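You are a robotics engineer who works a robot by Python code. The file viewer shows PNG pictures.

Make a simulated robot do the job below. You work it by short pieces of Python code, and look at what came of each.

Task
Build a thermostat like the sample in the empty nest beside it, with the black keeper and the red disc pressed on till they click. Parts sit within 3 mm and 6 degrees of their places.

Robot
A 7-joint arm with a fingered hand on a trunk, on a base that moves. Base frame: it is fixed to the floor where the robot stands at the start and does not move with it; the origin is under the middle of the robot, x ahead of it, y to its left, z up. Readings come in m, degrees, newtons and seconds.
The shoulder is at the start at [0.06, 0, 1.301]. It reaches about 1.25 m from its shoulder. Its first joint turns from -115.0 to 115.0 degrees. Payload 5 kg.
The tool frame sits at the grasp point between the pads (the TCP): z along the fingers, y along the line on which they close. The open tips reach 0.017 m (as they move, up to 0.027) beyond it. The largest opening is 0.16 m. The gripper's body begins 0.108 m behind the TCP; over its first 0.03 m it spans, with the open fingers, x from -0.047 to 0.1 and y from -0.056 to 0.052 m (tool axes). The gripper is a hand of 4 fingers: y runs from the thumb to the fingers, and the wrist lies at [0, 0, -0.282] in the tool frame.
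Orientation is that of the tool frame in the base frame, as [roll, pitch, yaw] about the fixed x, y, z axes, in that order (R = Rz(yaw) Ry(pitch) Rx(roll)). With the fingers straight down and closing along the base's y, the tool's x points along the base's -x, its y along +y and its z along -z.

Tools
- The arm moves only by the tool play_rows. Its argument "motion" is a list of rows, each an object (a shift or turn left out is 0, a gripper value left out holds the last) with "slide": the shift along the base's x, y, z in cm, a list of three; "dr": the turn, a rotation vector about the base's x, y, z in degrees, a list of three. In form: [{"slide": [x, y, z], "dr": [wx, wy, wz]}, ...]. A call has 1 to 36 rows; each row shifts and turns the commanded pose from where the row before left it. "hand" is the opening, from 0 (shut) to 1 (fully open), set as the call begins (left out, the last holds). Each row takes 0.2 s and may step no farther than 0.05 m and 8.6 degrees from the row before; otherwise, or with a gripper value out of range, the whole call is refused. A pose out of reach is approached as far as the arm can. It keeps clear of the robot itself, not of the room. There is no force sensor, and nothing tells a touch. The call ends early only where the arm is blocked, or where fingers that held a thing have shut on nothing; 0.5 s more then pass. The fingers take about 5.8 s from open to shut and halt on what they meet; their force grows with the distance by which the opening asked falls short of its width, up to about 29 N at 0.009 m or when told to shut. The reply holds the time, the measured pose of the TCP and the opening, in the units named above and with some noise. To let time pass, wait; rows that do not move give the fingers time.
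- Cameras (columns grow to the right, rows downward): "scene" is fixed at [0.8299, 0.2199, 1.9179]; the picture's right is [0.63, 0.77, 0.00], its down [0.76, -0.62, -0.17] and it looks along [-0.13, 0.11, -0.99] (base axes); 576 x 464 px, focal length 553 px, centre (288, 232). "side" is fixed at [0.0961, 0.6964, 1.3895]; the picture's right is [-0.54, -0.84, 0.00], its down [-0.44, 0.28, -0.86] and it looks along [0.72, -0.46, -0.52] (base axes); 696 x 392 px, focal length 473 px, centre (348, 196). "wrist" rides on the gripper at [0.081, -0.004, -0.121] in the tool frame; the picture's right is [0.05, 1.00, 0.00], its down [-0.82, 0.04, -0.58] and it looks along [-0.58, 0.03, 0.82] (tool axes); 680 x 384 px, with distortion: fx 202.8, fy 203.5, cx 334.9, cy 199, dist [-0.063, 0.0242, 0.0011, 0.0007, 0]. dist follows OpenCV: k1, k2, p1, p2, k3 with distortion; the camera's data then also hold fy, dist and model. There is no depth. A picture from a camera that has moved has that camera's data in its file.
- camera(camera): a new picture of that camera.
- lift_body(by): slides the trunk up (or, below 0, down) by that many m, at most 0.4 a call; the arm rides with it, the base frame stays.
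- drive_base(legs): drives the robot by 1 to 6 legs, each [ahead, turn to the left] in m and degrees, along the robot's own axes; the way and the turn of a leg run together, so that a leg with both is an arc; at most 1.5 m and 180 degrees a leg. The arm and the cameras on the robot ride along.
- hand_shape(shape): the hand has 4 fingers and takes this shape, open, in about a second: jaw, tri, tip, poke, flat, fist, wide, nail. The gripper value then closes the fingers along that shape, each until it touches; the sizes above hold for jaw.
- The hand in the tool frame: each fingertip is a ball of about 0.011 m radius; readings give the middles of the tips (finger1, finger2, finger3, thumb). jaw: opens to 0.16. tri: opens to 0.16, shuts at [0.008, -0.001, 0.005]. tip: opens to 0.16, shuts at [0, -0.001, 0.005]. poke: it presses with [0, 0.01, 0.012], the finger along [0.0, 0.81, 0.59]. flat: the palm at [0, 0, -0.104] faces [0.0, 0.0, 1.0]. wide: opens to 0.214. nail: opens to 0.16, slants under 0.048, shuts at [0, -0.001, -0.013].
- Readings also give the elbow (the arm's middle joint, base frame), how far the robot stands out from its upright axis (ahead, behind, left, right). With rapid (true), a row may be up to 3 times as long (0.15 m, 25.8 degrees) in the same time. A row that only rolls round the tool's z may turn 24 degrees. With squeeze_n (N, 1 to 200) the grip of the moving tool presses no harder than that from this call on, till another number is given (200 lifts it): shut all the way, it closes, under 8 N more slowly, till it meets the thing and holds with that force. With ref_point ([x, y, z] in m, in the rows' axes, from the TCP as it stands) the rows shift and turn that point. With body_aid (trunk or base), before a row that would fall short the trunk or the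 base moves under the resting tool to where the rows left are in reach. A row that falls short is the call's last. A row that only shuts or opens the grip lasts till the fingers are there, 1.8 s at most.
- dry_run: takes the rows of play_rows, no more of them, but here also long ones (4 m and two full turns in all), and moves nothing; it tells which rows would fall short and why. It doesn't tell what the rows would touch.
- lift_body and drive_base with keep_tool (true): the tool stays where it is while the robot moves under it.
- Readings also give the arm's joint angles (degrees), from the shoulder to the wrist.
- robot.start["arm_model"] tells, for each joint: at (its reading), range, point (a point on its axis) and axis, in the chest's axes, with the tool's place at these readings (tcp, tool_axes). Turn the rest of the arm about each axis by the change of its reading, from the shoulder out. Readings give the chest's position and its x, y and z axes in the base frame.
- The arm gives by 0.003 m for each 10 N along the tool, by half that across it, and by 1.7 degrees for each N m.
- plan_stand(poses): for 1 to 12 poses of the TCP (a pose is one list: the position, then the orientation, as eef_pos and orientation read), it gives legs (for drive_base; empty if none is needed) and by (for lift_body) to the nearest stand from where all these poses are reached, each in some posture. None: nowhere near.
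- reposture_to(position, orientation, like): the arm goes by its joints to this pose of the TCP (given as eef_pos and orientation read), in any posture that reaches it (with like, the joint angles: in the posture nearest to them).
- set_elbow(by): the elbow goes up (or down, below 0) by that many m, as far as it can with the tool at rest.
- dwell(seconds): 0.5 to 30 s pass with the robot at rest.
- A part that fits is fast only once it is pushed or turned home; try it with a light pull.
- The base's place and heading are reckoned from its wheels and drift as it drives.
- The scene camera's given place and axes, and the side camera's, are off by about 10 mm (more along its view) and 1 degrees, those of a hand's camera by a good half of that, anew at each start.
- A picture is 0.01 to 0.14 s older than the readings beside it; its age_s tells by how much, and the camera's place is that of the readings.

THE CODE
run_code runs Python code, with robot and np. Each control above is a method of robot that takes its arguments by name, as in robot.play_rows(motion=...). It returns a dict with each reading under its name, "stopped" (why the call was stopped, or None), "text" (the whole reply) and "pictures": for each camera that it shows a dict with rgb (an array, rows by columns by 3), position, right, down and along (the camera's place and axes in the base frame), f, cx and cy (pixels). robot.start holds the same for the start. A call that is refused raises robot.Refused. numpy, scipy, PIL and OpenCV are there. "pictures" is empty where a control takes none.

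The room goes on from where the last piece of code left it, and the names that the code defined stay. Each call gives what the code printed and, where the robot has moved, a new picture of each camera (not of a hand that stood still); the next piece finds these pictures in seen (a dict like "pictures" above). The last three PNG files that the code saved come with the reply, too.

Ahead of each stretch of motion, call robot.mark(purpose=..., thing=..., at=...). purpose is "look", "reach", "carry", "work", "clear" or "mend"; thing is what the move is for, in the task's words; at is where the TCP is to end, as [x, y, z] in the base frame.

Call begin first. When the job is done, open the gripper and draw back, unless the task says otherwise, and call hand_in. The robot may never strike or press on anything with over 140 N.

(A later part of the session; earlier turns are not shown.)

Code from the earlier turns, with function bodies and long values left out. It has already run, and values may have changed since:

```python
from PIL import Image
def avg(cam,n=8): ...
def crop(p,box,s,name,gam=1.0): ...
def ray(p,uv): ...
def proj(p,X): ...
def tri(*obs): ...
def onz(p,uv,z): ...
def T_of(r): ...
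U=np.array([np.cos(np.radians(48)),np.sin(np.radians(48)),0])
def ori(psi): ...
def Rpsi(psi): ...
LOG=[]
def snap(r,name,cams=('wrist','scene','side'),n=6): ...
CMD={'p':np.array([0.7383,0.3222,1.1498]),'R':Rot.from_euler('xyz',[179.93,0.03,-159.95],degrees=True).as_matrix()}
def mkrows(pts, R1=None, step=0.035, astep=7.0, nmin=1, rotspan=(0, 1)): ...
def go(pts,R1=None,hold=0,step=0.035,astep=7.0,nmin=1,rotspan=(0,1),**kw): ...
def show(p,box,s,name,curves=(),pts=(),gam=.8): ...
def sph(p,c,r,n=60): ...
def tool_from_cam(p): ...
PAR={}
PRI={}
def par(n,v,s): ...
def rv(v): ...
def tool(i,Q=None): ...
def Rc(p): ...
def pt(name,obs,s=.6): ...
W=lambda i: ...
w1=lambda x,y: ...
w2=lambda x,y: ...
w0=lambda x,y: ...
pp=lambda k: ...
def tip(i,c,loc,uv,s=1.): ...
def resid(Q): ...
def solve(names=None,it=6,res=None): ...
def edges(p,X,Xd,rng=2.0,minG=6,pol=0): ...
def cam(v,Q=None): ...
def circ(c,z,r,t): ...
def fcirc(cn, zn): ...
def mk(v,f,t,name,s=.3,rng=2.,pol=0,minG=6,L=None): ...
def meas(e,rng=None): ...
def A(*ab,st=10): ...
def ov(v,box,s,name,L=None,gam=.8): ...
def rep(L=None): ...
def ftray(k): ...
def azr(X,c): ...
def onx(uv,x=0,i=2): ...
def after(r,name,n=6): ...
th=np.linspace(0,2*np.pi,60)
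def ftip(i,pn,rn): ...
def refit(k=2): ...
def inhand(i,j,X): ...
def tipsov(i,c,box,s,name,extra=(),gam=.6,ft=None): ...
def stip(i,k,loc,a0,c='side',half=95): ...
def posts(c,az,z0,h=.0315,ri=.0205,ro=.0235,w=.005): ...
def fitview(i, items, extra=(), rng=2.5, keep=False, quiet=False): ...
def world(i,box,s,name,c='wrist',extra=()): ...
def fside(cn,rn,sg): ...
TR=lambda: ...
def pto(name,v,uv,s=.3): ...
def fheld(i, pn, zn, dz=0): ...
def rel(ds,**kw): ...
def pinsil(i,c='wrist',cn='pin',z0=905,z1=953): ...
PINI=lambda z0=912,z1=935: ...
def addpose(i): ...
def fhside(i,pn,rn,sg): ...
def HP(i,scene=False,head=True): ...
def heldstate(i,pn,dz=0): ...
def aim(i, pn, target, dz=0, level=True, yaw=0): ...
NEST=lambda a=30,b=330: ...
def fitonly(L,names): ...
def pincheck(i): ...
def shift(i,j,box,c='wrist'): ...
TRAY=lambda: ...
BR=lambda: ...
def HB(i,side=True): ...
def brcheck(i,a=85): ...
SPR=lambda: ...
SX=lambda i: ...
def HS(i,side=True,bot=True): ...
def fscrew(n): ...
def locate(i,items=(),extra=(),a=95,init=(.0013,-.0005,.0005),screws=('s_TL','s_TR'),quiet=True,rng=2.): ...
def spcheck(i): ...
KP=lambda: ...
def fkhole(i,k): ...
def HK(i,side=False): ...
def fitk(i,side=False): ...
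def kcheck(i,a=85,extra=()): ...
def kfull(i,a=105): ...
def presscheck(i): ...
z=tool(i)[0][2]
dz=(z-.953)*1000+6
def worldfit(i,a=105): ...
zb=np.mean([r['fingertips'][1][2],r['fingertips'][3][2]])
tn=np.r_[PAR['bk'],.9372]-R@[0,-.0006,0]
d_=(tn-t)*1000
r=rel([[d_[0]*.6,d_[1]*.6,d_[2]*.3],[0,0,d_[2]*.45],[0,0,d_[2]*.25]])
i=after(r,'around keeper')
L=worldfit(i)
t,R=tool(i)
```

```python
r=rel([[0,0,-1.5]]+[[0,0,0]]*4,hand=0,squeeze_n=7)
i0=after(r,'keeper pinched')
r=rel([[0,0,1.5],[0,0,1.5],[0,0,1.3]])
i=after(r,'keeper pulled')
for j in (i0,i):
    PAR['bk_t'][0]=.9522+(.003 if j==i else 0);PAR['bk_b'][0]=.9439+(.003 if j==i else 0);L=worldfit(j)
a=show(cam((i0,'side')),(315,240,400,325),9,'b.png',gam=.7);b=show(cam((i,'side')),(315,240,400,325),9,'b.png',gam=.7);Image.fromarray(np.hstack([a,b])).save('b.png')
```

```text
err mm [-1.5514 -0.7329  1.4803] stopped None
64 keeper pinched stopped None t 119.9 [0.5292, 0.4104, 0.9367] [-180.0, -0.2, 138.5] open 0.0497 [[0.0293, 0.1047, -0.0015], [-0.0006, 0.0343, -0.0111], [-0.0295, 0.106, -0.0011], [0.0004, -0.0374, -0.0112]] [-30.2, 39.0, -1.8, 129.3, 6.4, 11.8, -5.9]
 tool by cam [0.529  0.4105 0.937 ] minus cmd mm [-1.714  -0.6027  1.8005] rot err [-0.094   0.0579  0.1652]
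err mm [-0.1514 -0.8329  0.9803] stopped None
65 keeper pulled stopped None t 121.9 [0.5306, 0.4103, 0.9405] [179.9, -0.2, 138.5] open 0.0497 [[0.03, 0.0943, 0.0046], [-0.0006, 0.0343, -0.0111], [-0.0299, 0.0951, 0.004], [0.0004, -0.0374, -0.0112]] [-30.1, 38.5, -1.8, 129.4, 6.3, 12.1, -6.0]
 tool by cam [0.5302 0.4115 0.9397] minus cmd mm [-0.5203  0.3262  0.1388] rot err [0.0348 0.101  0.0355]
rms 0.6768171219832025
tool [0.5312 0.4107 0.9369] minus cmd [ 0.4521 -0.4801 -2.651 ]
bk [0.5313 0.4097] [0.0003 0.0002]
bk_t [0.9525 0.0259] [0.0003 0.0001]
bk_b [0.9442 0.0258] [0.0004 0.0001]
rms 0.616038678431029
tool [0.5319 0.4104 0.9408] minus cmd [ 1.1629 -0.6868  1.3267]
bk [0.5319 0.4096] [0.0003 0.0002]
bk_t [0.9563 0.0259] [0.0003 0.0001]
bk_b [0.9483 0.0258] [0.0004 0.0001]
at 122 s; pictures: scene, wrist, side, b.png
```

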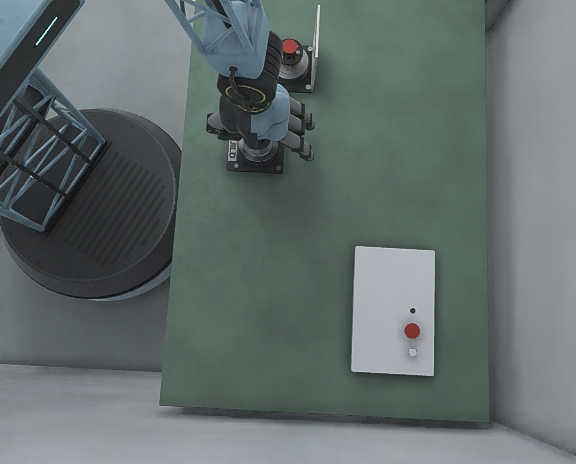

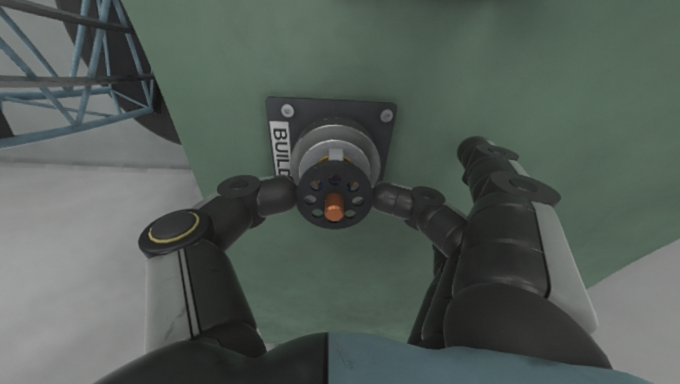

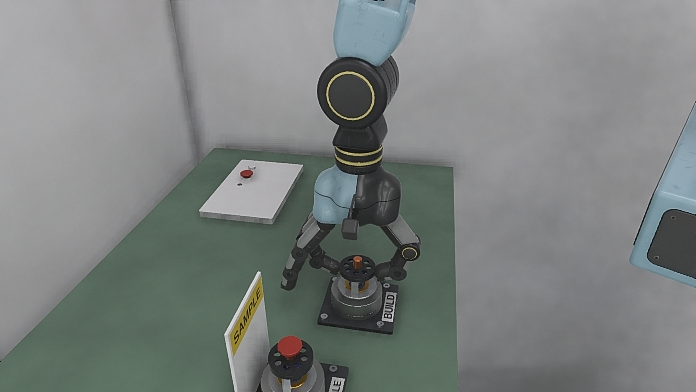

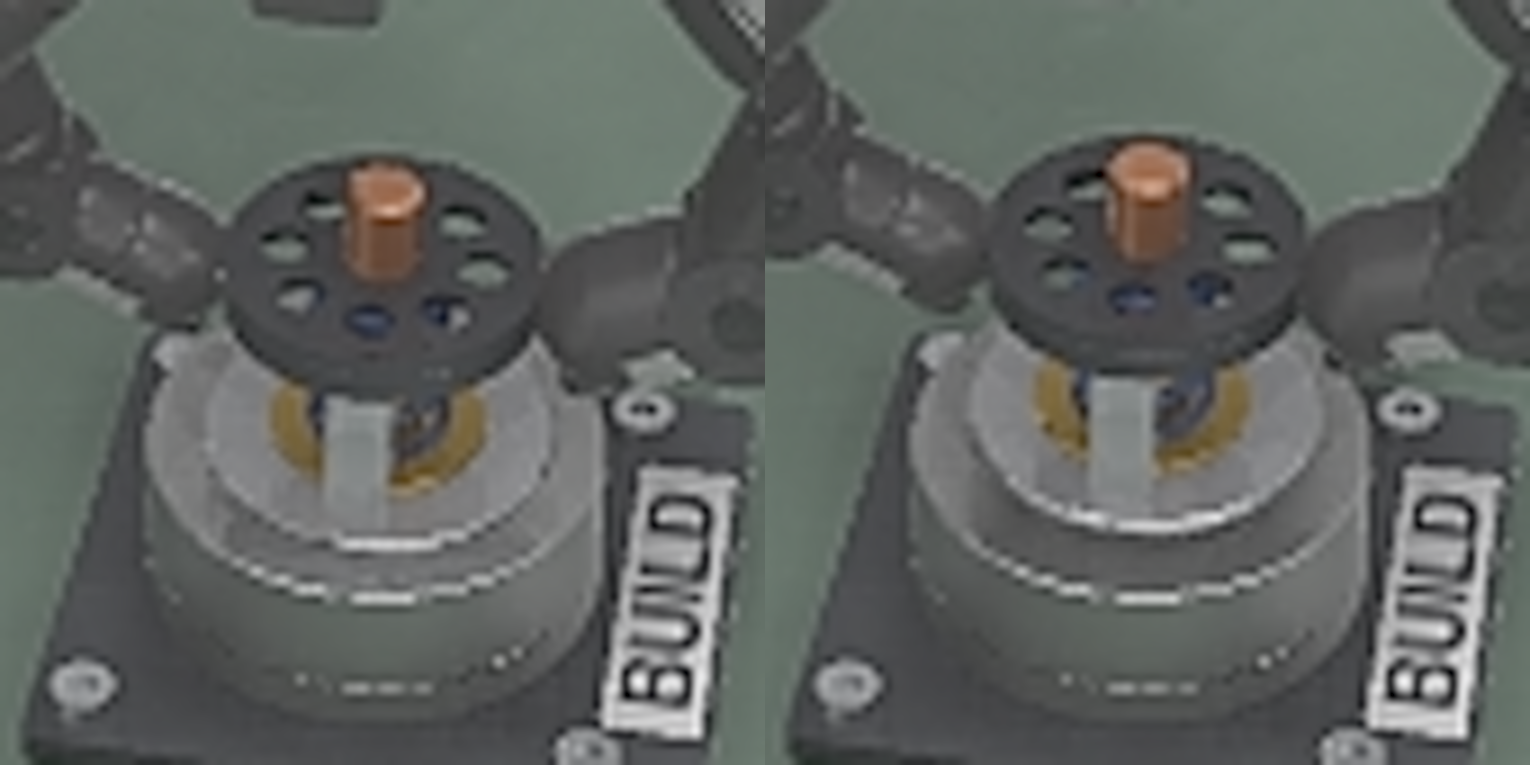

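```python
robot.mark(purpose='carry',thing='thermostat back into its nest after the pull check',at=[0.5311,0.4114,0.935])
r=rel([[0.1,0.1,-1.5],[0.1,0.1,-1.5],[0.1,0.1,-1.5]])
i=after(r,'reseat')
print(i,r['text'])
PAR['bk_t'][0]=0.9522;PAR['bk_b'][0]=0.9439
print(worldfit(i))
print(PAR['bk'],PAR['bk_t'],PAR['bk_b'])
```

```text
[0.5315, 0.4105, 0.9364]
orientation: [-180.0, -0.2, 138.5]
opening: 0.0496
shape: nail
fingertips: [[0.03, 0.0943, 0.0046], [-0.0006, 0.0343, -0.0111], [-0.0299, 0.0951, 0.004], [0.0004, -0.0374, -0.0112]]
joint angles: [-30.0, 39.2, -1.8, 129.2, 6.3, 11.8, -6.0]
elbow: [0.4356, 0.3155, 1.658]
joints allow a turn about the tool's z of: [240.0, -240.0]
trunk travel left (down, up): [-0.656, 0.334]
robot x, y, heading: [0.1573, 0.0239, 20.3]
stands out: [0.599, 0.31, 0.35, 0.35]
chest position: [0.1538, 0.0268, 1.2997]
chest axes: [[0.9393, 0.343, -0.0001], [-0.343, 0.9393, -0.0002], [0.0, 0.0002, 1.0]]
rms 0.7512431328938135
tool [0.5324 0.4107 0.9364] minus cmd [ 1.3954 -0.6924  1.3921]
bk [0.5326 0.4098] [0.0003 0.0002]
bk_t [0.9522 0.0259] [0.0003 0.0001]
bk_b [0.9438 0.0258] [0.0004 0.0001]
[{'v': (66, 'wrist'), 'f': <function fcirc.<locals>.f at 0x7feefa77d1c0>, 't0': array([105., 115., 125., 135., 145., 155., 165., 175., 185., 195., 205., 215., 225., 235., 245., 255.]), 'name': 'nest_o', 's': 0.4, 'rng': 3.5, 'pol': np.float64(1.0), 'minG': 6, 't': array([105., 115., 125., 135., 145., 155., 165., 175., 185., 195., 205., 215., 225., 235., 245., 255.]), 'uv': array([[380.4696, 162.4175],
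       [378.5025, 155.1286],
       [375.4393, 147.903 ],
       [370.696 , 141.2046],
       [364.1934, 135.6912],
       [356.6445, 131.1864],
       [348.1828, 128.0432],
       [339.1842, 126.0087],
       [329.8694, 125.9105],
       [320.773 , 127.628 ],
       [312.2519, 130.7861],
       [304.6976, 135.3739],
       [298.755 , 141.4481],
       [293.2817, 147.5473],
       [291.0169, 155.1178],
       [287.0098, 161.9545]]), 'n': array([[-0.9892,  0.1466],
       [-0.9405,  0.3397],
       [-0.8551,  0.5185],
       [-0.7381,  0.6747],
       [-0.5967,  0.8024],
       [-0.438 ,  0.899 ],
       [-0.2681,  0.9634],
       [-0.092 ,  0.9958],
       [ 0.0861,  0.9963],
       [ 0.2624,  0.965 ],
       [ 0.4327,  0.9015],
       [ 0.592 ,  0.8059],
       [ 0.7342,  0.679 ],
       [ 0.852 ,  0.5235],
       [ 0.9386,  0.3451],
       [ 0.9883,  0.1522]])}, {'v': (66, 'wrist'), 'f': <function fscrew.<locals>.f at 0x7feefa77cc20>, 't0': array([  0.,  30.,  60.,  90., 120., 150., 180., 210., 240., 270., 300., 330.]), 'name': 's_TL', 's': 0.4, 'rng': 3, 'pol': np.float64(1.0), 'minG': 6, 't': array([  0.,  30.,  60.,  90., 120., 150., 180., 210., 240., 270., 300., 330.]), 'uv': array([[290.5084, 116.9473],
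       [291.9802, 114.0772],
       [291.8815, 110.6902],
       [290.1763, 107.5891],
       [287.4495, 105.2115],
       [284.0109, 105.1704],
       [281.2195, 106.6815],
       [279.7185, 109.5146],
       [279.8495, 112.9027],
       [281.359 , 116.151 ],
       [284.345 , 118.0518],
       [287.6244, 118.2228]]), 'n': array([[-0.6875, -0.7262],
       [-0.9689, -0.2474],
       [-0.9677,  0.252 ],
       [-0.749 ,  0.6626],
       [-0.3525,  0.9358],
       [ 0.1858,  0.9826],
       [ 0.7058,  0.7084],
       [ 0.9765,  0.2153],
       [ 0.9597, -0.2809],
       [ 0.7341, -0.6791],
       [ 0.3429, -0.9394],
       [-0.1785, -0.9839]])}, {'v': (66, 'wrist'), 'f': <function fscrew.<locals>.f at 0x7feefa77cb80>, 't0': array([  0.,  30.,  60.,  90., 120., 150., 180., 210., 240., 270., 300., 330.]), 'name': 's_TR', 's': 0.4, 'rng': 3, 'pol': np.float64(1.0), 'minG': 6, 't': array([  0.,  30.,  60.,  90., 120., 150., 180., 210., 240., 270., 300., 330.]), 'uv': array([[390.4331, 121.9977],
       [392.7138, 119.2378],
       [393.2208, 115.8335],
       [392.4247, 112.7743],
       [390.0092, 111.0135],
       [387.    , 110.6058],
       [383.9811, 111.9189],
       [381.6859, 114.479 ],
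       [380.983 , 117.742 ],
       [381.5801, 120.8941],
       [384.0135, 122.8957],
       [387.2068, 123.1575]]), 'n': array([[-0.5925, -0.8056],
       [-0.8869, -0.4619],
       [-1.    ,  0.003 ],
       [-0.8498,  0.5271],
       [-0.4028,  0.9153],
       [ 0.1524,  0.9883],
       [ 0.6066,  0.795 ],
       [ 0.8991,  0.4377],
       [ 0.9994, -0.0358],
       [ 0.8335, -0.5525],
       [ 0.3889, -0.9213],
       [-0.1487, -0.9889]])}, {'v': (66, 'wrist'), 'f': <function fcirc.<locals>.f at 0x7feefa7beb60>, 't0': array([115., 125., 135., 145., 155., 165., 175., 185., 195., 205., 215., 225., 235., 245.]), 'name': 'bk_b', 's': 0.4, 'rng': 2.0, 'pol': 0, 'minG': 4, 't': array([115., 125., 135., 145., 165., 175., 185., 205., 215., 225., 235., 245.]), 'uv': array([[369.0224, 181.0671],
       [366.7458, 175.6725],
       [362.7244, 170.9995],
       [357.7732, 166.8273],
       [345.2274, 161.2249],
       [338.0984, 160.6894],
       [330.9719, 160.6296],
       [317.1733, 163.3901],
       [311.3444, 166.8497],
       [306.272 , 170.8657],
       [302.186 , 175.5074],
       [300.5259, 181.1893]]), 'n': array([[-0.9219,  0.3875],
       [-0.8243,  0.5661],
       [-0.6992,  0.7149],
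       [-0.5561,  0.8311],
       [-0.2437,  0.9699],
       [-0.0825,  0.9966],
       [ 0.0794,  0.9968],
       [ 0.3997,  0.9167],
       [ 0.5535,  0.8329],
       [ 0.697 ,  0.7171],
       [ 0.8226,  0.5687],
       [ 0.9207,  0.3903]])}, {'v': (66, 'wrist'), 'f': <function fcirc.<locals>.f at 0x7feefa77e7a0>, 't0': array([-50., -40., -30., -20., -10.,   0.,  10.,  20.,  30.,  40.,  50.]), 'name': 'bk_t', 's': 0.4, 'rng': 2.0, 'pol': 0, 'minG': 4, 't': array([-50., -40., -30., -20., -10.,   0.,  10.,  20.,  30.,  40.,  50.]), 'uv': array([[306.6511, 220.2821],
       [311.3756, 223.6791],
       [316.6887, 226.303 ],
       [322.4029, 228.1494],
       [328.3145, 229.594 ],
       [334.4306, 229.8093],
       [340.5404, 229.5573],
       [346.4616, 228.1784],
       [352.1216, 226.2065],
       [357.6248, 223.9519],
       [362.2489, 220.377 ]]), 'n': array([[ 0.6361, -0.7716],
       [ 0.5112, -0.8595],
       [ 0.3838, -0.9234],
       [ 0.256 , -0.9667],
       [ 0.1286, -0.9917],
       [ 0.0014, -1.    ],
       [-0.1257, -0.9921],
       [-0.2532, -0.9674],
       [-0.3811, -0.9245],
       [-0.5087, -0.861 ],
       [-0.6338, -0.7735]])}, {'v': (66, 'side'), 'f': <function fcirc.<locals>.f at 0x7feefa77ea20>, 't0': array([115., 125., 135., 145., 155., 165., 175., 185., 195., 205., 215., 225., 235., 245.]), 'name': 'bk_b', 's': 0.4, 'rng': 2.0, 'pol': 0, 'minG': 4, 't': array([115., 125., 135., 145., 155., 165., 175., 195., 205., 215., 225., 235., 245.]), 'uv': array([[340.6121, 277.228 ],
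       [342.0778, 279.0455],
       [344.004 , 280.6991],
       [346.383 , 282.0611],
       [348.8969, 283.7291],
       [352.0331, 284.0209],
       [355.1912, 284.1351],
       [361.6473, 285.0804],
       [364.4834, 283.4686],
       [367.1855, 282.3806],
       [369.5898, 281.1024],
       [371.6297, 279.6087],
       [373.0927, 277.8008]]), 'n': array([[ 0.8433, -0.5374],
       [ 0.7145, -0.6996],
       [ 0.5788, -0.8155],
       [ 0.4458, -0.8951],
       [ 0.3185, -0.9479],
       [ 0.1965, -0.9805],
       [ 0.0778, -0.997 ],
       [-0.1592, -0.9872],
       [-0.2827, -0.9592],
       [-0.4125, -0.9109],
       [-0.5492, -0.8357],
       [-0.6899, -0.7239],
       [-0.8251, -0.5649]])}, {'v': (66, 'side'), 'f': <function fcirc.<locals>.f at 0x7feefa77ee80>, 't0': array([-55., -45., -35., -25., -15.,  15.,  25.,  35.,  45.,  55.]), 'name': 'bk_t', 's': 0.4, 'rng': 2.0, 'pol': 0, 'minG': 4, 't': array([-55., -45., -35., -25., -15.,  15.,  25.,  35.,  45.,  55.]), 'uv': array([[371.4925, 261.9021],
       [369.5695, 260.2781],
       [367.1653, 259.0771],
       [364.5404, 258.0198],
       [361.7076, 257.1795],
       [352.6576, 257.1004],
       [349.845 , 257.9557],
       [347.1969, 258.8572],
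       [344.7457, 259.8995],
       [342.6613, 261.2912]]), 'n': array([[-0.6687,  0.7435],
       [-0.5385,  0.8426],
       [-0.4136,  0.9105],
       [-0.2952,  0.9554],
       [-0.1821,  0.9833],
       [ 0.1471,  0.9891],
       [ 0.2615,  0.9652],
       [ 0.3819,  0.9242],
       [ 0.5097,  0.8603],
       [ 0.644 ,  0.765 ]])}]
[0.5326 0.4098] [0.9522 0.0259] [0.9438 0.0258]
at 123 s; pictures: scene, wrist, side
```

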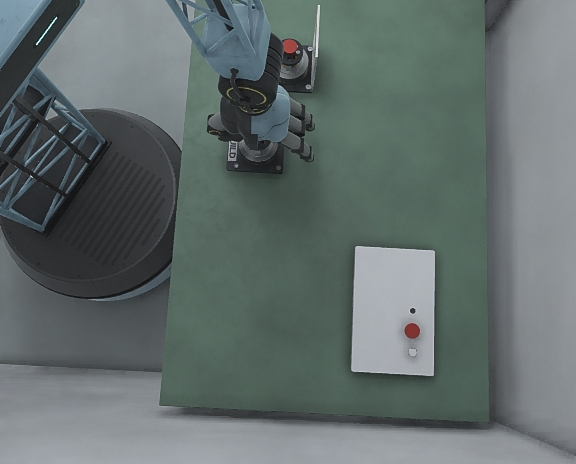

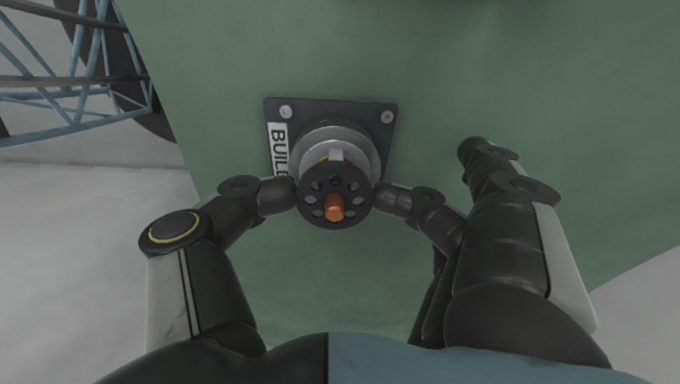

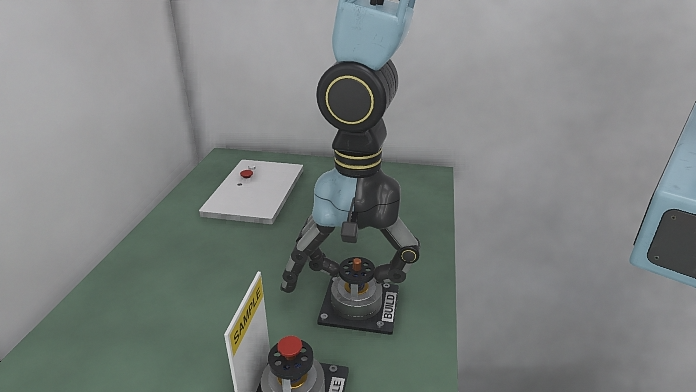

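```python
sc=cam((66,'scene')); sd=cam((66,'side'))
print(onz(sc,(412.3,330.8),0.9023))
show(sc,(385,295,445,385),10,'a.png')
show(sd,(220,150,280,200),14,'b.png')
```

```text
[0.9833 0.4087 0.9023]
at 123 s; pictures: a.png, b.png
```

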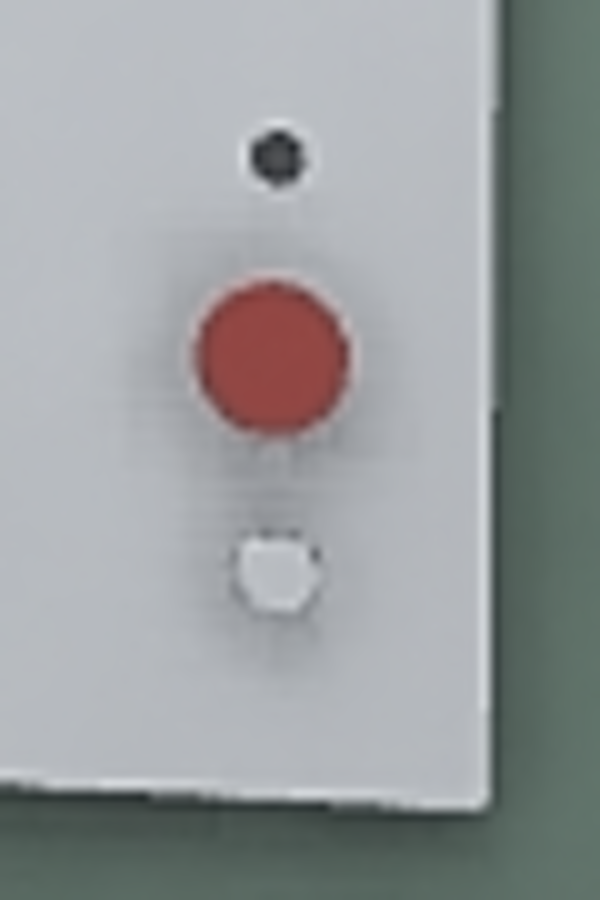

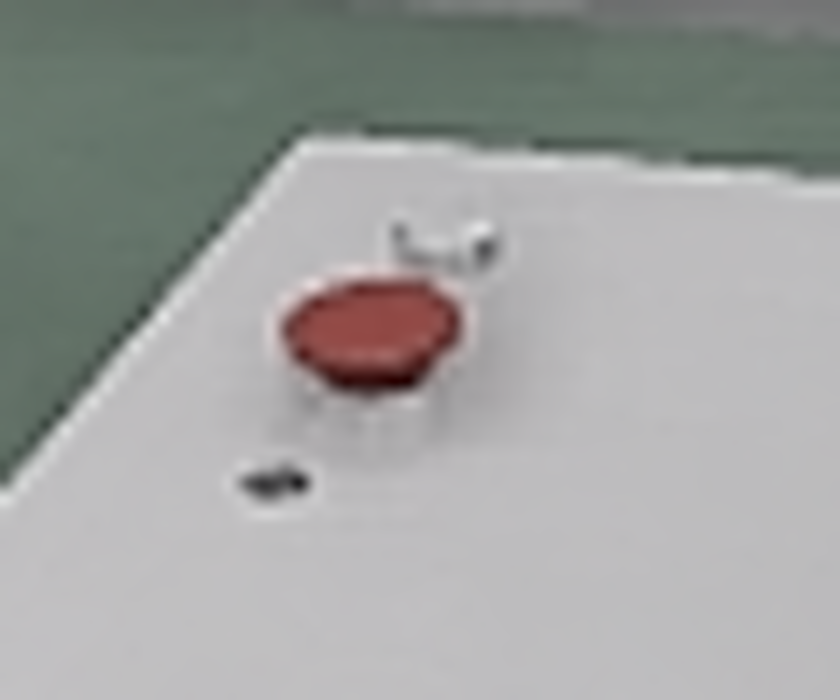

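```python
par('red2',[0.9833,0.4087],[.005,.005])
par('red2_t',[0.9023,0.0139],[.002,.001])
L=[]
for k in (60,62,64,65,66):
    mk((k,'scene'),fcirc('red2','red2_t'),A(0,340,st=20),'red',L=L)
    mk((k,'side'),fcirc('red2','red2_t'),A(-100,100,st=20),'red',L=L)
fitonly(L,['red2','red2_t'])
# same fit on the first pictures for the bias
par('red0',PAR['red'].copy(),[.005,.005]);par('red0_t',[0.9023,0.0139],[.002,.001])
L0=[]
for k in (0,14,20,31,43):
    mk((k,'scene'),fcirc('red0','red0_t'),A(0,340,st=20),'red',L=L0)
    mk((k,'side'),fcirc('red0','red0_t'),A(-100,100,st=20),'red',L=L0)
fitonly(L0,['red0','red0_t'])
print('shift',(PAR['red2']-PAR['red0'])*1000,'best',PAR['red']+PAR['red2']-PAR['red0'])
for k,(j) in enumerate((38,48,18)):
    p=cam(W(j));u=proj(p,np.array([[*PAR['red'],0.898]]))[0];print(j,u)
    show(p,(int(u[0])-40,int(u[1])-30,int(u[0])+40,int(u[1])+30),11,'abc'[k]+'.png')
```

```text
(60, 'scene') red 18 / 18 med 0.02 rms 0.12
(60, 'side') red 11 / 11 med 0.02 rms 0.11
(62, 'scene') red 18 / 18 med 0.02 rms 0.12
(62, 'side') red 11 / 11 med 0.03 rms 0.11
(64, 'scene') red 18 / 18 med -0.00 rms 0.12
(64, 'side') red 11 / 11 med 0.02 rms 0.11
(65, 'scene') red 18 / 18 med -0.00 rms 0.12
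(65, 'side') red 11 / 11 med 0.02 rms 0.11
(66, 'scene') red 18 / 18 med -0.00 rms 0.12
(66, 'side') red 11 / 11 med 0.02 rms 0.11
red2 [0.9835 0.4086] [0.0001 0.0001]
red2_t [0.9019 0.014 ] [0.0001 0.0001]
(0, 'scene') red 18 / 18 med 0.08 rms 0.13
(0, 'side') red 8 / 11 med 0.00 rms 0.37
(14, 'scene') red 17 / 18 med 0.00 rms 0.32
(14, 'side') red 10 / 11 med -0.19 rms 0.60
(20, 'scene') red 18 / 18 med 0.04 rms 0.12
(20, 'side') red 9 / 11 med -0.07 rms 0.29
(31, 'scene') red 18 / 18 med 0.05 rms 0.12
(31, 'side') red 9 / 11 med -0.07 rms 0.30
(43, 'scene') red 18 / 18 med 0.05 rms 0.12
(43, 'side') red 11 / 11 med -0.24 rms 0.24
red0 [0.9874 0.4104] [0.0001 0.0001]
red0_t [0.9021 0.0139] [0.0002 0.0001]
shift [-3.9866 -1.7364] best [0.9835 0.4089]
38 [374.4196 149.5265]
48 [393.5238  95.2732]
18 [459.3121 287.805 ]
at 123 s; pictures: a.png, b.png, c.png
```

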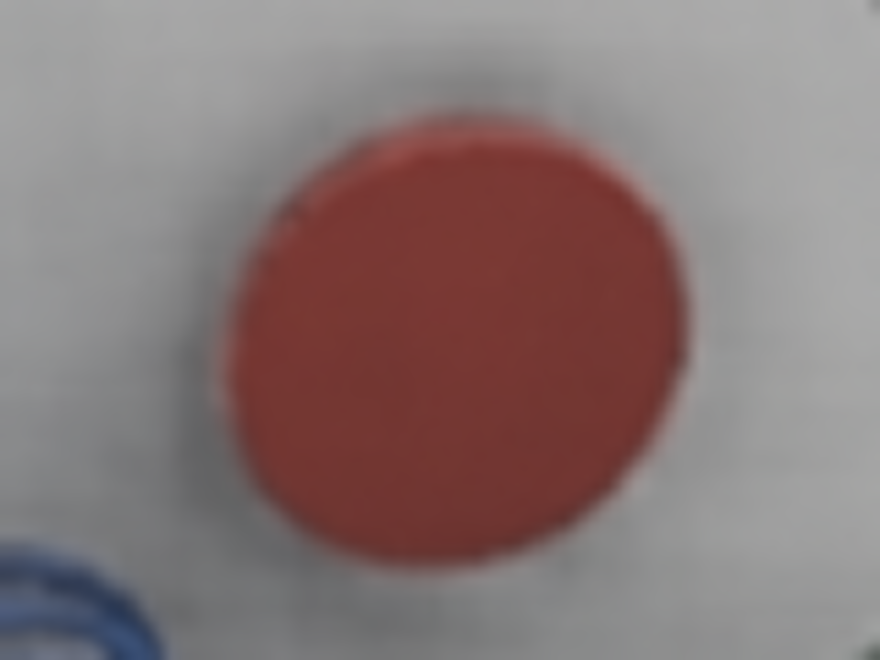

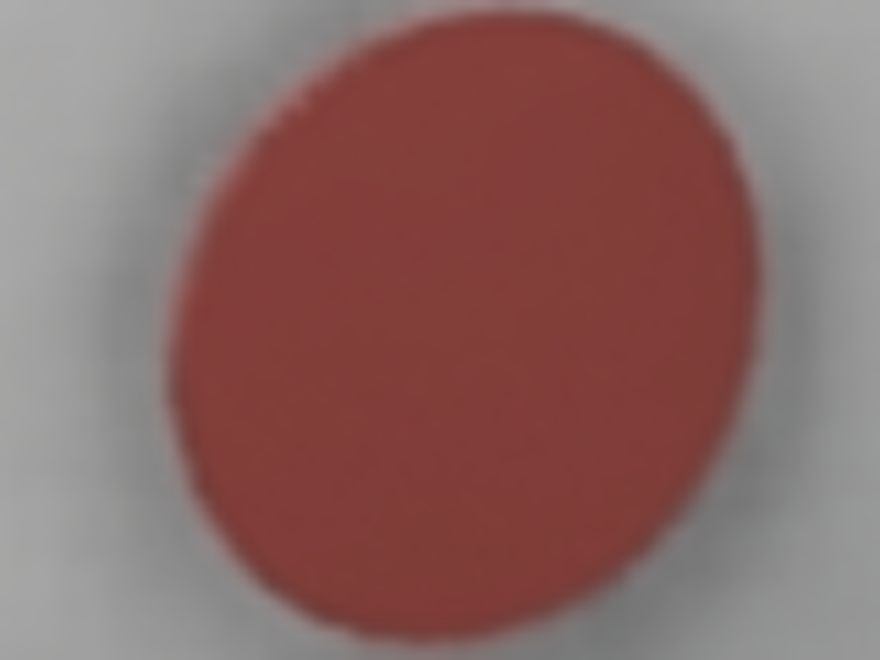

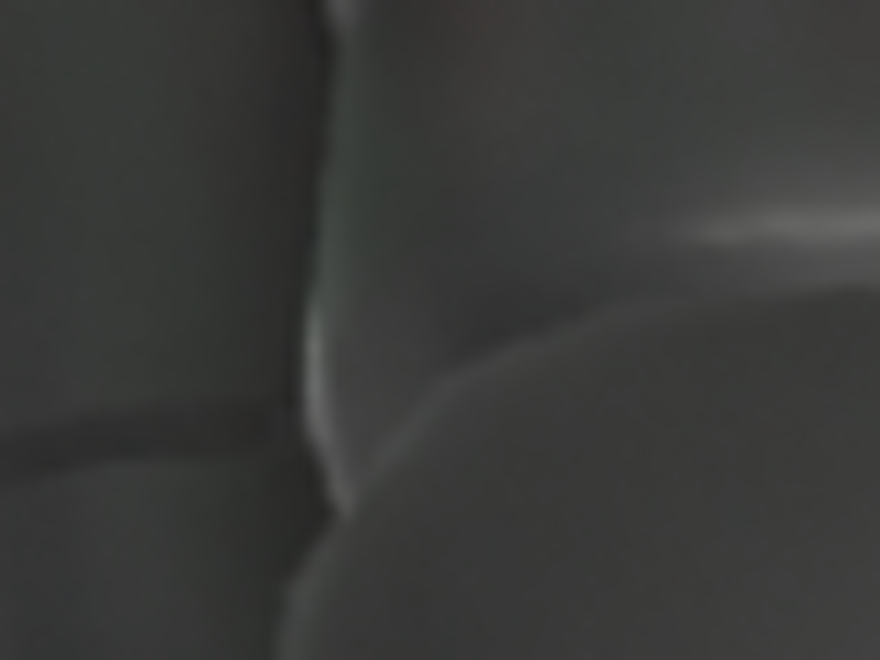

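```python
show(cam((66,'side')),(255,325,325,392),13,'a.png',gam=.7)
# list wrist views with oblique sight of the red disc
res=[]
for j in range(len(LOG)):
    if 'wrist' not in LOG[j]: continue
    try: p=cam(W(j))
    except Exception as e: continue
    for nm,X in (('tray',np.array([*(PAR['red'] if j<49 else PAR['red2']),0.898])),('samp',np.array([*PAR['samp'],0.966]))):
        d=X-p['position'];n=np.linalg.norm(d)
        if d@p['along']/n<.45: continue
        u=proj(p,X[None])[0]
        if 5<u[0]<675 and 5<u[1]<379: res.append((j,nm,round(n,3),round(np.degrees(np.arcsin(-d[2]/n))),u.round()))
for x in res:
    if x[3]<52: print(x)
```

```text
(0, 'tray', np.float64(0.654), 35, array([447., 245.]))
(1, 'tray', np.float64(0.508), 48, array([329., 222.]))
(3, 'tray', np.float64(0.208), 44, array([311., 233.]))
(4, 'tray', np.float64(0.207), 44, array([311., 232.]))
(5, 'tray', np.float64(0.248), 51, array([309., 209.]))
(6, 'tray', np.float64(0.249), 51, array([310., 209.]))
(11, 'samp', np.float64(0.218), 39, array([57., 94.]))
(12, 'samp', np.float64(0.205), 37, array([ 43., 103.]))
(18, 'tray', np.float64(0.576), 26, array([459., 288.]))
(19, 'tray', np.float64(0.56), 21, array([466., 304.]))
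(20, 'tray', np.float64(0.556), 20, array([468., 306.]))
(21, 'tray', np.float64(0.553), 19, array([470., 311.]))
(22, 'tray', np.float64(0.553), 19, array([470., 311.]))
(23, 'tray', np.float64(0.537), 26, array([454., 286.]))
(24, 'tray', np.float64(0.537), 26, array([453., 285.]))
(25, 'tray', np.float64(0.27), 39, array([366., 251.]))
(26, 'tray', np.float64(0.25), 33, array([369., 274.]))
(27, 'tray', np.float64(0.241), 30, array([372., 288.]))
(28, 'tray', np.float64(0.241), 30, array([371., 289.]))
(29, 'tray', np.float64(0.253), 34, array([370., 271.]))
(30, 'tray', np.float64(0.56), 22, array([467., 305.]))
(31, 'tray', np.float64(0.552), 21, array([472., 313.]))
(32, 'tray', np.float64(0.552), 21, array([472., 313.]))
(33, 'tray', np.float64(0.55), 20, array([473., 316.]))
(34, 'tray', np.float64(0.541), 17, array([482., 334.]))
(35, 'tray', np.float64(0.538), 16, array([485., 341.]))
(36, 'tray', np.float64(0.537), 26, array([453., 287.]))
(41, 'tray', np.float64(0.56), 22, array([467., 304.]))
(42, 'tray', np.float64(0.546), 18, array([479., 328.]))
(43, 'tray', np.float64(0.545), 18, array([479., 328.]))
(44, 'tray', np.float64(0.542), 16, array([483., 335.]))
(45, 'tray', np.float64(0.536), 26, array([457., 287.]))
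(53, 'tray', np.float64(0.551), 23, array([475., 320.]))
(54, 'tray', np.float64(0.546), 20, array([477., 323.]))
(55, 'tray', np.float64(0.542), 19, array([480., 330.]))
(56, 'tray', np.float64(0.548), 19, array([473., 318.]))
(57, 'tray', np.float64(0.547), 19, array([474., 320.]))
(58, 'tray', np.float64(0.547), 19, array([473., 320.]))
(59, 'tray', np.float64(0.547), 20, array([473., 318.]))
(60, 'tray', np.float64(0.545), 19, array([476., 322.]))
(61, 'tray', np.float64(0.544), 18, array([478., 325.]))
(62, 'tray', np.float64(0.546), 19, array([474., 321.]))
(63, 'tray', np.float64(0.542), 18, array([478., 328.]))
(64, 'tray', np.float64(0.542), 18, array([479., 329.]))
(65, 'tray', np.float64(0.542), 18, array([478., 327.]))
(66, 'tray', np.float64(0.54), 18, array([480., 330.]))
at 123 s; pictures: a.png
```

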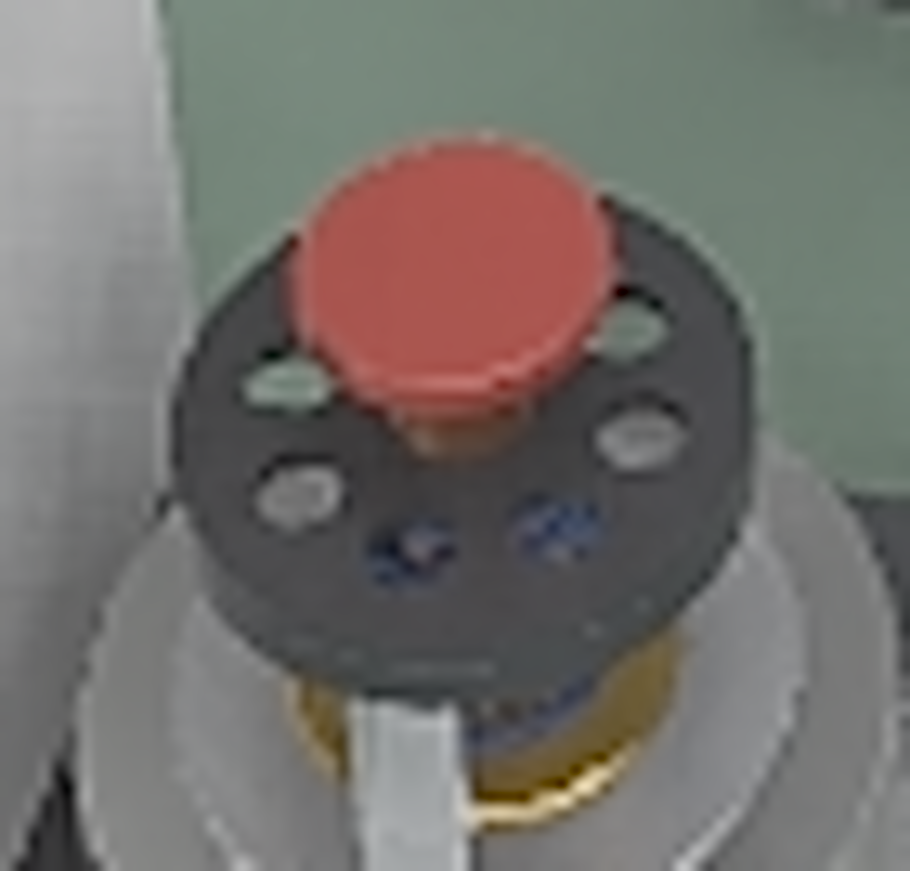

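```python
for k,(j,c,z) in enumerate(((27,PAR['red'],0.902),(26,PAR['red'],0.902),(12,PAR['samp'],0.970))):
    p=cam(W(j));u=proj(p,np.array([[*c,z-.003]]))[0];print(j,u)
    cs=[proj(p,circ(c,z,.014,th)),proj(p,circ(c,z-.003,.014,th)),proj(p,circ(c,z-.009,.009,th))]
    show(p,(int(u[0])-26,int(u[1])-20,int(u[0])+26,int(u[1])+20),17,'abc'[k]+'.png',cs if k==1 else (),gam=.7)
```

```text
27 [372.095  289.0781]
26 [369.3456 274.2765]
12 [ 40.6979 103.6606]
at 123 s; pictures: a.png, b.png, c.png
```

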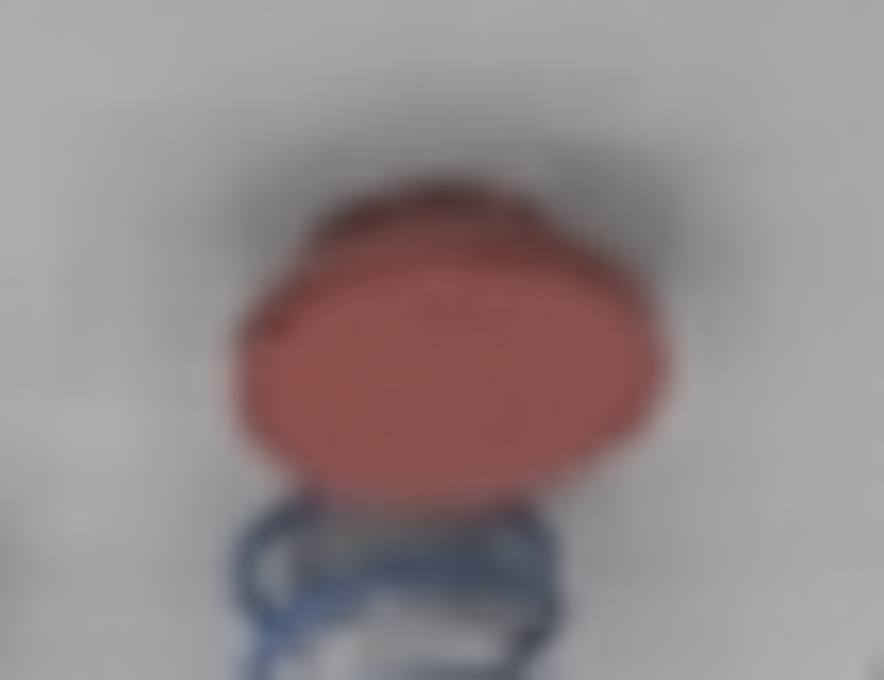

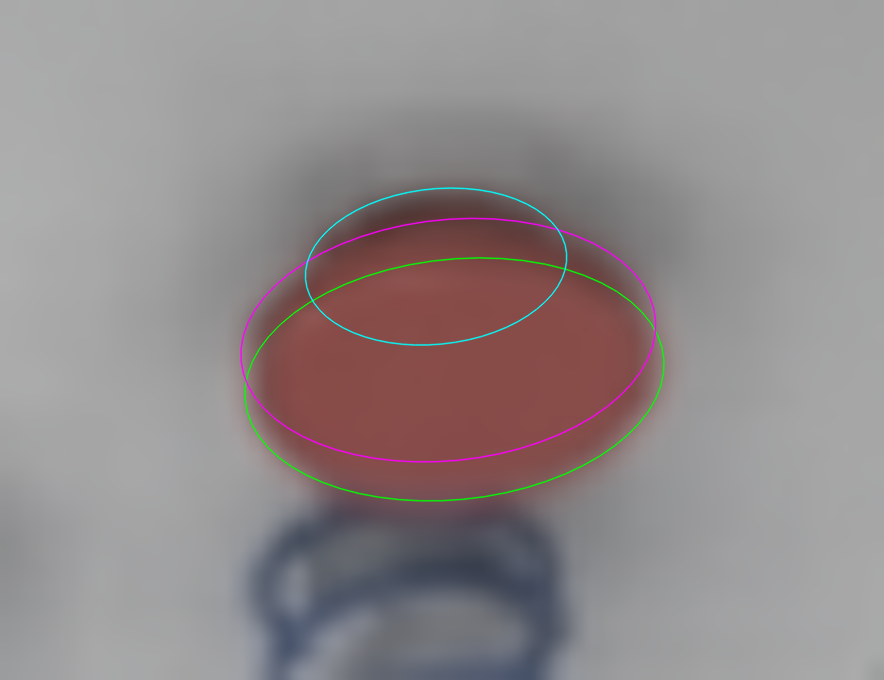

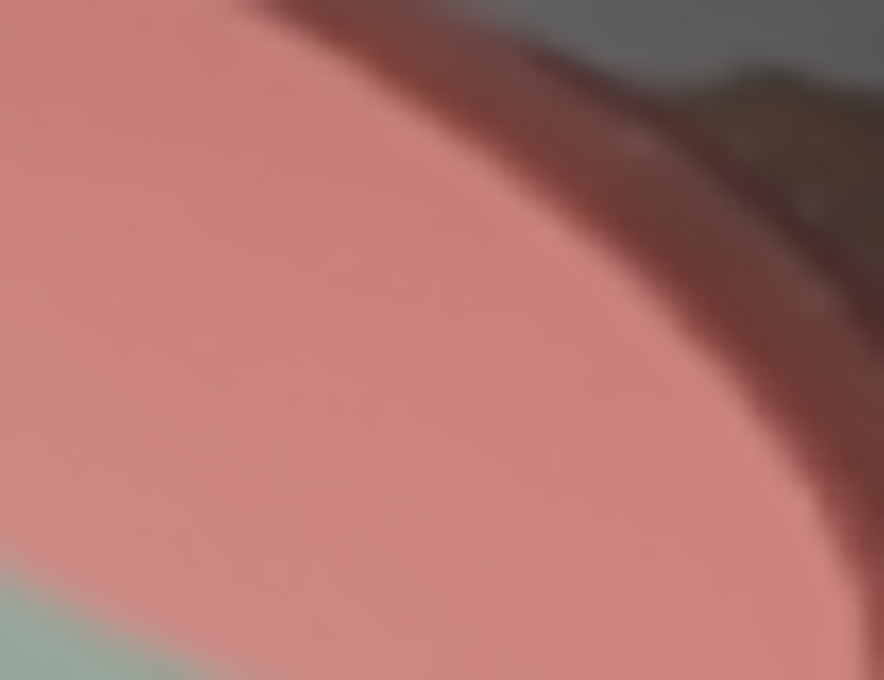

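```python
print(LOG[48].keys())
for j in list(range(4,11))+list(range(25,31))+list(range(37,41))+list(range(46,67)):
    d=LOG[j];r_=d.get('r',d)
    try:
        ft=np.array(r_['fingertips'])*1000
        print(j,d.get('name'),r_.get('shape'),'z',round(tool(j)[0][2],4),'open',r_['opening'],'f',ft[1,1:],'t',ft[3,1:],'outer',ft[0,1:])
    except Exception as e: print(j,e)
```

```text
dict_keys(['name', 'r', 'wrist', 'scene', 'side', 'T'])
4 housing gripped tip z 0.919 open 0.0525 f [35.5  6. ] t [-38.7   4.5] outer [107.6  -1.6]
5 housing lifted tip z 0.9661 open 0.0216 f [19.1  5.8] t [-25.3   3.7] outer [124.  -14.6]
6 after slip, at rest tip z 0.9668 open 0.0216 f [19.1  5.8] t [-25.3   3.7] outer [124.  -14.6]
7 over posts tip z 0.9655 open 0.0545 f [37.8  6.3] t [-40.5   4.6] outer [124.  -14.6]
8 at posts tip z 0.9403 open 0.0545 f [37.8  6.3] t [-40.5   4.6] outer [124.  -14.6]
9 posts gripped tip z 0.94 open 0.0416 f [31.1  6.6] t [-33.    4.7] outer [110.6  -3.5]
10 housing lifted tip z 0.9863 open 0.0414 f [31.1  6.6] t [-33.    4.7] outer [97.9  3. ]
25 over brass nail z 0.9452 open 0.0592 f [40.1 -3.1] t [-42.4  -4.6] outer [122.4 -11.5]
26 near brass nail z 0.9119 open 0.0461 f [ 32.3 -10.7] t [-34.8 -14.5] outer [124.4 -15.3]
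27 nails on tray nail z 0.8935 open 0.0466 f [ 33.1 -12.6] t [-34.1 -14.1] outer [124.4 -15.3]
28 brass gripped nail z 0.893 open 0.0245 f [ 21.5 -11.1] t [-28.3 -13.6] outer [99.6  2.1]
29 brass lifted nail z 0.9149 open 0.0245 f [ 21.5 -11.1] t [-28.3 -13.6] outer [99.6  2.1]
30 brass over pin nail z 0.9855 open 0.0245 f [ 21.5 -11.1] t [-28.3 -13.6] outer [99.6  2.1]
37 over spring nail z 0.9326 open 0.0345 f [ 27.1 -11.8] t [-30.  -14.4] outer [124.8 -15.1]
38 at spring nail z 0.9007 open 0.0345 f [ 27.1 -11.8] t [-30.  -14.4] outer [124.8 -15.1]
39 spring gripped nail z 0.9006 open 0.0187 f [ 18.5 -10.8] t [-24.1 -14.5] outer [112.1  -4.1]
40 spring lifted nail z 0.9318 open 0.0188 f [ 19.4 -12.1] t [-24.1 -14.5] outer [105.3  -1.4]
46 over keeper nail z 0.9166 open 0.0492 f [ 35.4 -11. ] t [-37.6 -12.8] outer [125.3 -15.1]
47 at keeper nail z 0.8935 open 0.0492 f [ 35.4 -11. ] t [-37.6 -12.8] outer [125.3 -15.1]
48 keeper trim nail z 0.8925 open 0.0487 f [ 35.4 -11. ] t [-37.6 -12.8] outer [125.3 -15.1]
49 keeper gripped nail z 0.8923 open 0.0472 f [ 33.3 -11.7] t [-35.8 -14.5] outer [115.1  -5.8]
50 keeper lifted a little nail z 0.8984 open 0.0466 f [ 32.2 -12.4] t [-35.4 -14.5] outer [104.1  -0.7]
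51 keeper dwell nail z 0.9007 open 0.0466 f [ 32.2 -12.4] t [-35.4 -14.5] outer [100.3   2.1]
52 keeper lifted nail z 0.9344 open 0.0466 f [ 32.2 -12.4] t [-35.4 -14.5] outer [94.3  4.6]
53 keeper over pin nail z 0.984 open 0.0466 f [ 32.2 -12.4] t [-35.4 -14.5] outer [94.3  4.6]
54 keeper just over pin nail z 0.9647 open 0.0423 f [ 32.2 -12.4] t [-35.4 -14.5] outer [94.3  4.6]
55 keeper on stem nail z 0.9533 open 0.0408 f [ 31.5 -11.2] t [-33.8 -14. ] outer [94.3  4.6]
56 keeper levelled nail z 0.9524 open 0.0408 f [ 31.5 -11.2] t [-33.8 -14. ] outer [94.3  4.6]
57 keeper lowered nail z 0.9496 open 0.0407 f [ 31.5 -11.2] t [-33.8 -14. ] outer [94.3  4.6]
58 keeper released nail z 0.95 open 0.048 f [ 33.6 -12.1] t [-35.5 -14.3] outer [123.4 -12.8]
59 tips over keeper nail z 0.9577 open 0.0227 f [ 21.8 -11. ] t [-24.7 -14. ] outer [122.6 -13.1]
60 press 1 nail z 0.9495 open 0.0262 f [ 22.5 -12.3] t [-24.7 -14. ] outer [122.8 -11.9]
61 press 2 nail z 0.9459 open 0.0229 f [ 16.2 -15.6] t [-22.6 -17.6] outer [110.9  -3.2]
62 after press nail z 0.9533 open 0.0543 f [39.2 -6.1] t [-41.2  -6.9] outer [124.7 -14.3]
63 around keeper nail z 0.9386 open 0.0548 f [39.2 -6.1] t [-40.5  -7.9] outer [124.7 -14.3]
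64 keeper pinched nail z 0.9369 open 0.0497 f [ 34.3 -11.1] t [-37.4 -11.2] outer [104.7  -1.5]
65 keeper pulled nail z 0.9408 open 0.0497 f [ 34.3 -11.1] t [-37.4 -11.2] outer [94.3  4.6]
66 reseat nail z 0.9364 open 0.0496 f [ 34.3 -11.1] t [-37.4 -11.2] outer [94.3  4.6]
at 123 s; pictures: none, as the robot has not moved
```

```python
PAR['red'][:]=[0.9835,0.4088];PRI['red'][0][:]=PAR['red'];PAR['red_t'][:]=[0.902,0.0139]
robot.mark(purpose='clear',thing='black keeper',at=[0.5311,0.4114,0.985])
rows=[{'slide':[0,0,0]}]+[{'slide':[0,0,d]} for d in (0.6,1.2,1.6,1.6)]
r=robot.play_rows(motion=rows,hand=.056/.16);CMD['p']=CMD['p']+[0,0,.05]
print(r['stopped'],r['opening'],r['eef_pos'])
i=after(r,'clear of keeper')
L=locate(i,[(fcirc('bp','bp_t'),A(-90,90,st=15),'bp_t'),(fcirc('bp','bp_t'),A(-90,90,st=15),'bp_t',(i,'side')),(fcirc('bk','bk_t'),A(-80,80),'bk_t'),(fcirc('bk','bk_b'),A(115,245),'bk_b'),(fcirc('bk','bk_b'),A(115,245),'bk_b',(i,'side'))],['bp','bp_t','bk'],quiet=False)
ov(W(i),(260,70,420,200),6,'a.png',L,gam=.6)
```

```text
None 0.0558 [0.5308, 0.4114, 0.986]
67 clear of keeper stopped None t 125.1 [0.5308, 0.4114, 0.986] [179.9, -0.2, 138.5] open 0.0558 [[0.0306, 0.1219, -0.0123], [0.0005, 0.0379, -0.0059], [-0.0304, 0.1239, -0.0146], [0.0003, -0.0409, -0.0088]] [-32.0, 33.0, -3.9, 130.1, 8.0, 17.1, -7.4]
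 tool by cam [0.5294 0.4125 0.9853] minus cmd mm [-1.6145  1.0663  0.2711] rot err [-0.0133  0.0193  0.0733]
rms 0.6296406648020147
(67, 'wrist') nest_o 16 / 18 med 0.18 rms 0.23
(67, 'wrist') s_TL 12 / 12 med 0.06 rms 0.18
(67, 'wrist') s_TR 12 / 12 med 0.00 rms 0.27
(67, 'wrist') bp_t 13 / 13 med 0.08 rms 0.18
(67, 'side') bp_t 13 / 13 med -0.00 rms 0.09
(67, 'wrist') bk_t 16 / 17 med 0.03 rms 0.36
(67, 'wrist') bk_b 14 / 14 med 0.03 rms 0.16
(67, 'side') bk_b 14 / 14 med -0.05 rms 0.37
tool [0.5315 0.4111 0.9858] minus cmd [ 0.4449 -0.2918  0.8141]
bp [0.5322 0.4103] [0.0003 0.0002]
bp_t [0.9662 0.0058] [0.0003 0.0001]
bk [0.5328 0.4099] [0.0001 0.0001]
at 125 s; pictures: scene, wrist, side, a.png
```

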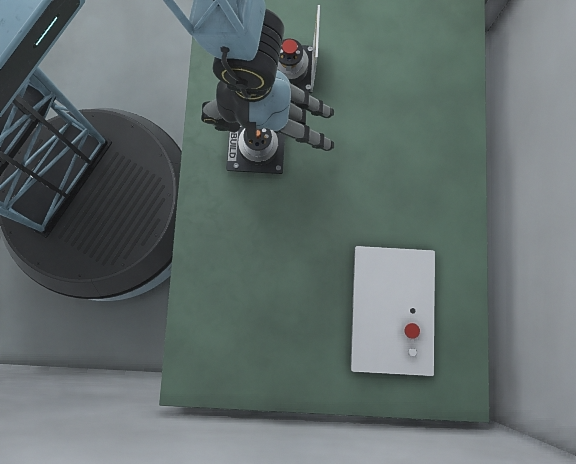

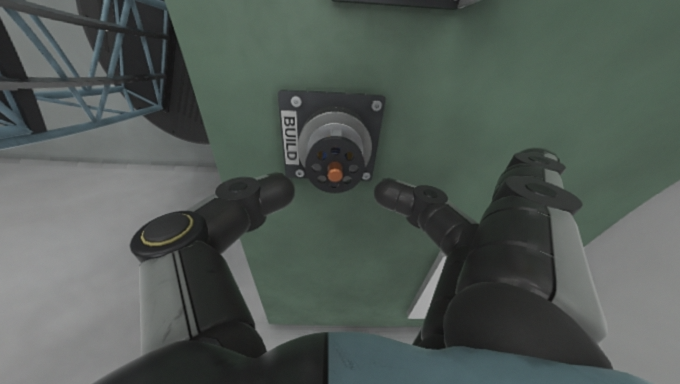

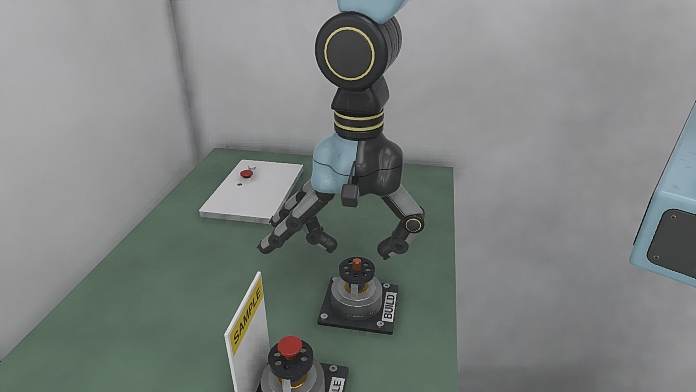

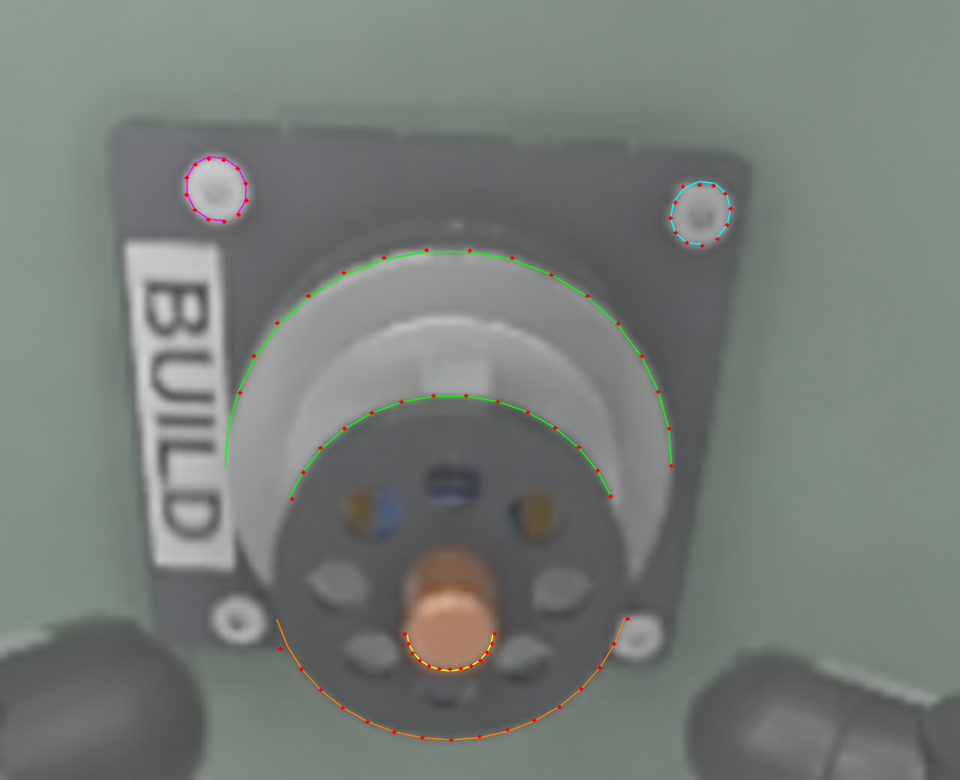

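```python
g=np.array([*PAR['red'],0.896])+0.0015*U
robot.mark(purpose='reach',thing='red disc',at=g.tolist())
r=go([[0.58,0.411,0.992],[0.90,0.410,0.975],[g[0]-.008,g[1],0.94],[g[0],g[1],0.914]],hand=.036/.16,squeeze_n=200)
i=after(r,'over red')
print(PAR['tray'])
L=fitview(i,[(fcirc('red','red_t'),A(-90,90),'red_t')])
ov(W(i),(250,130,420,260),6,'a.png',L,gam=.7)
```

```text
rows 18 err mm [ 1.7963 -0.7147  0.3   ] stopped None
68 over red stopped None t 129.1 [0.9863, 0.4092, 0.9143] [-179.8, -0.2, 138.5] open 0.036 [[0.0305, 0.1231, -0.0156], [0.0002, 0.0288, -0.0115], [-0.0307, 0.1232, -0.0127], [-0.0003, -0.0307, -0.0138]] [-6.6, 66.5, -3.3, 63.7, 4.1, 50.2, -25.7]
 tool by cam [0.9858 0.4096 0.9146] minus cmd mm [ 1.3251 -0.278   0.5512] rot err [-0.0831  0.1122  0.0593]
[ 0.9395  0.4108  0.8929 48.87    0.149   0.2297]
(68, 'wrist') red_t 19 / 19 med 0.01 rms 0.10
w [-0.0006  0.0007 -0.0006 -0.0002  0.0026 -0.0003] tool [0.9852 0.4104 0.914 ] minus cmd [ 0.731   0.448  -0.0397]
at 129 s; pictures: scene, wrist, side, a.png
```

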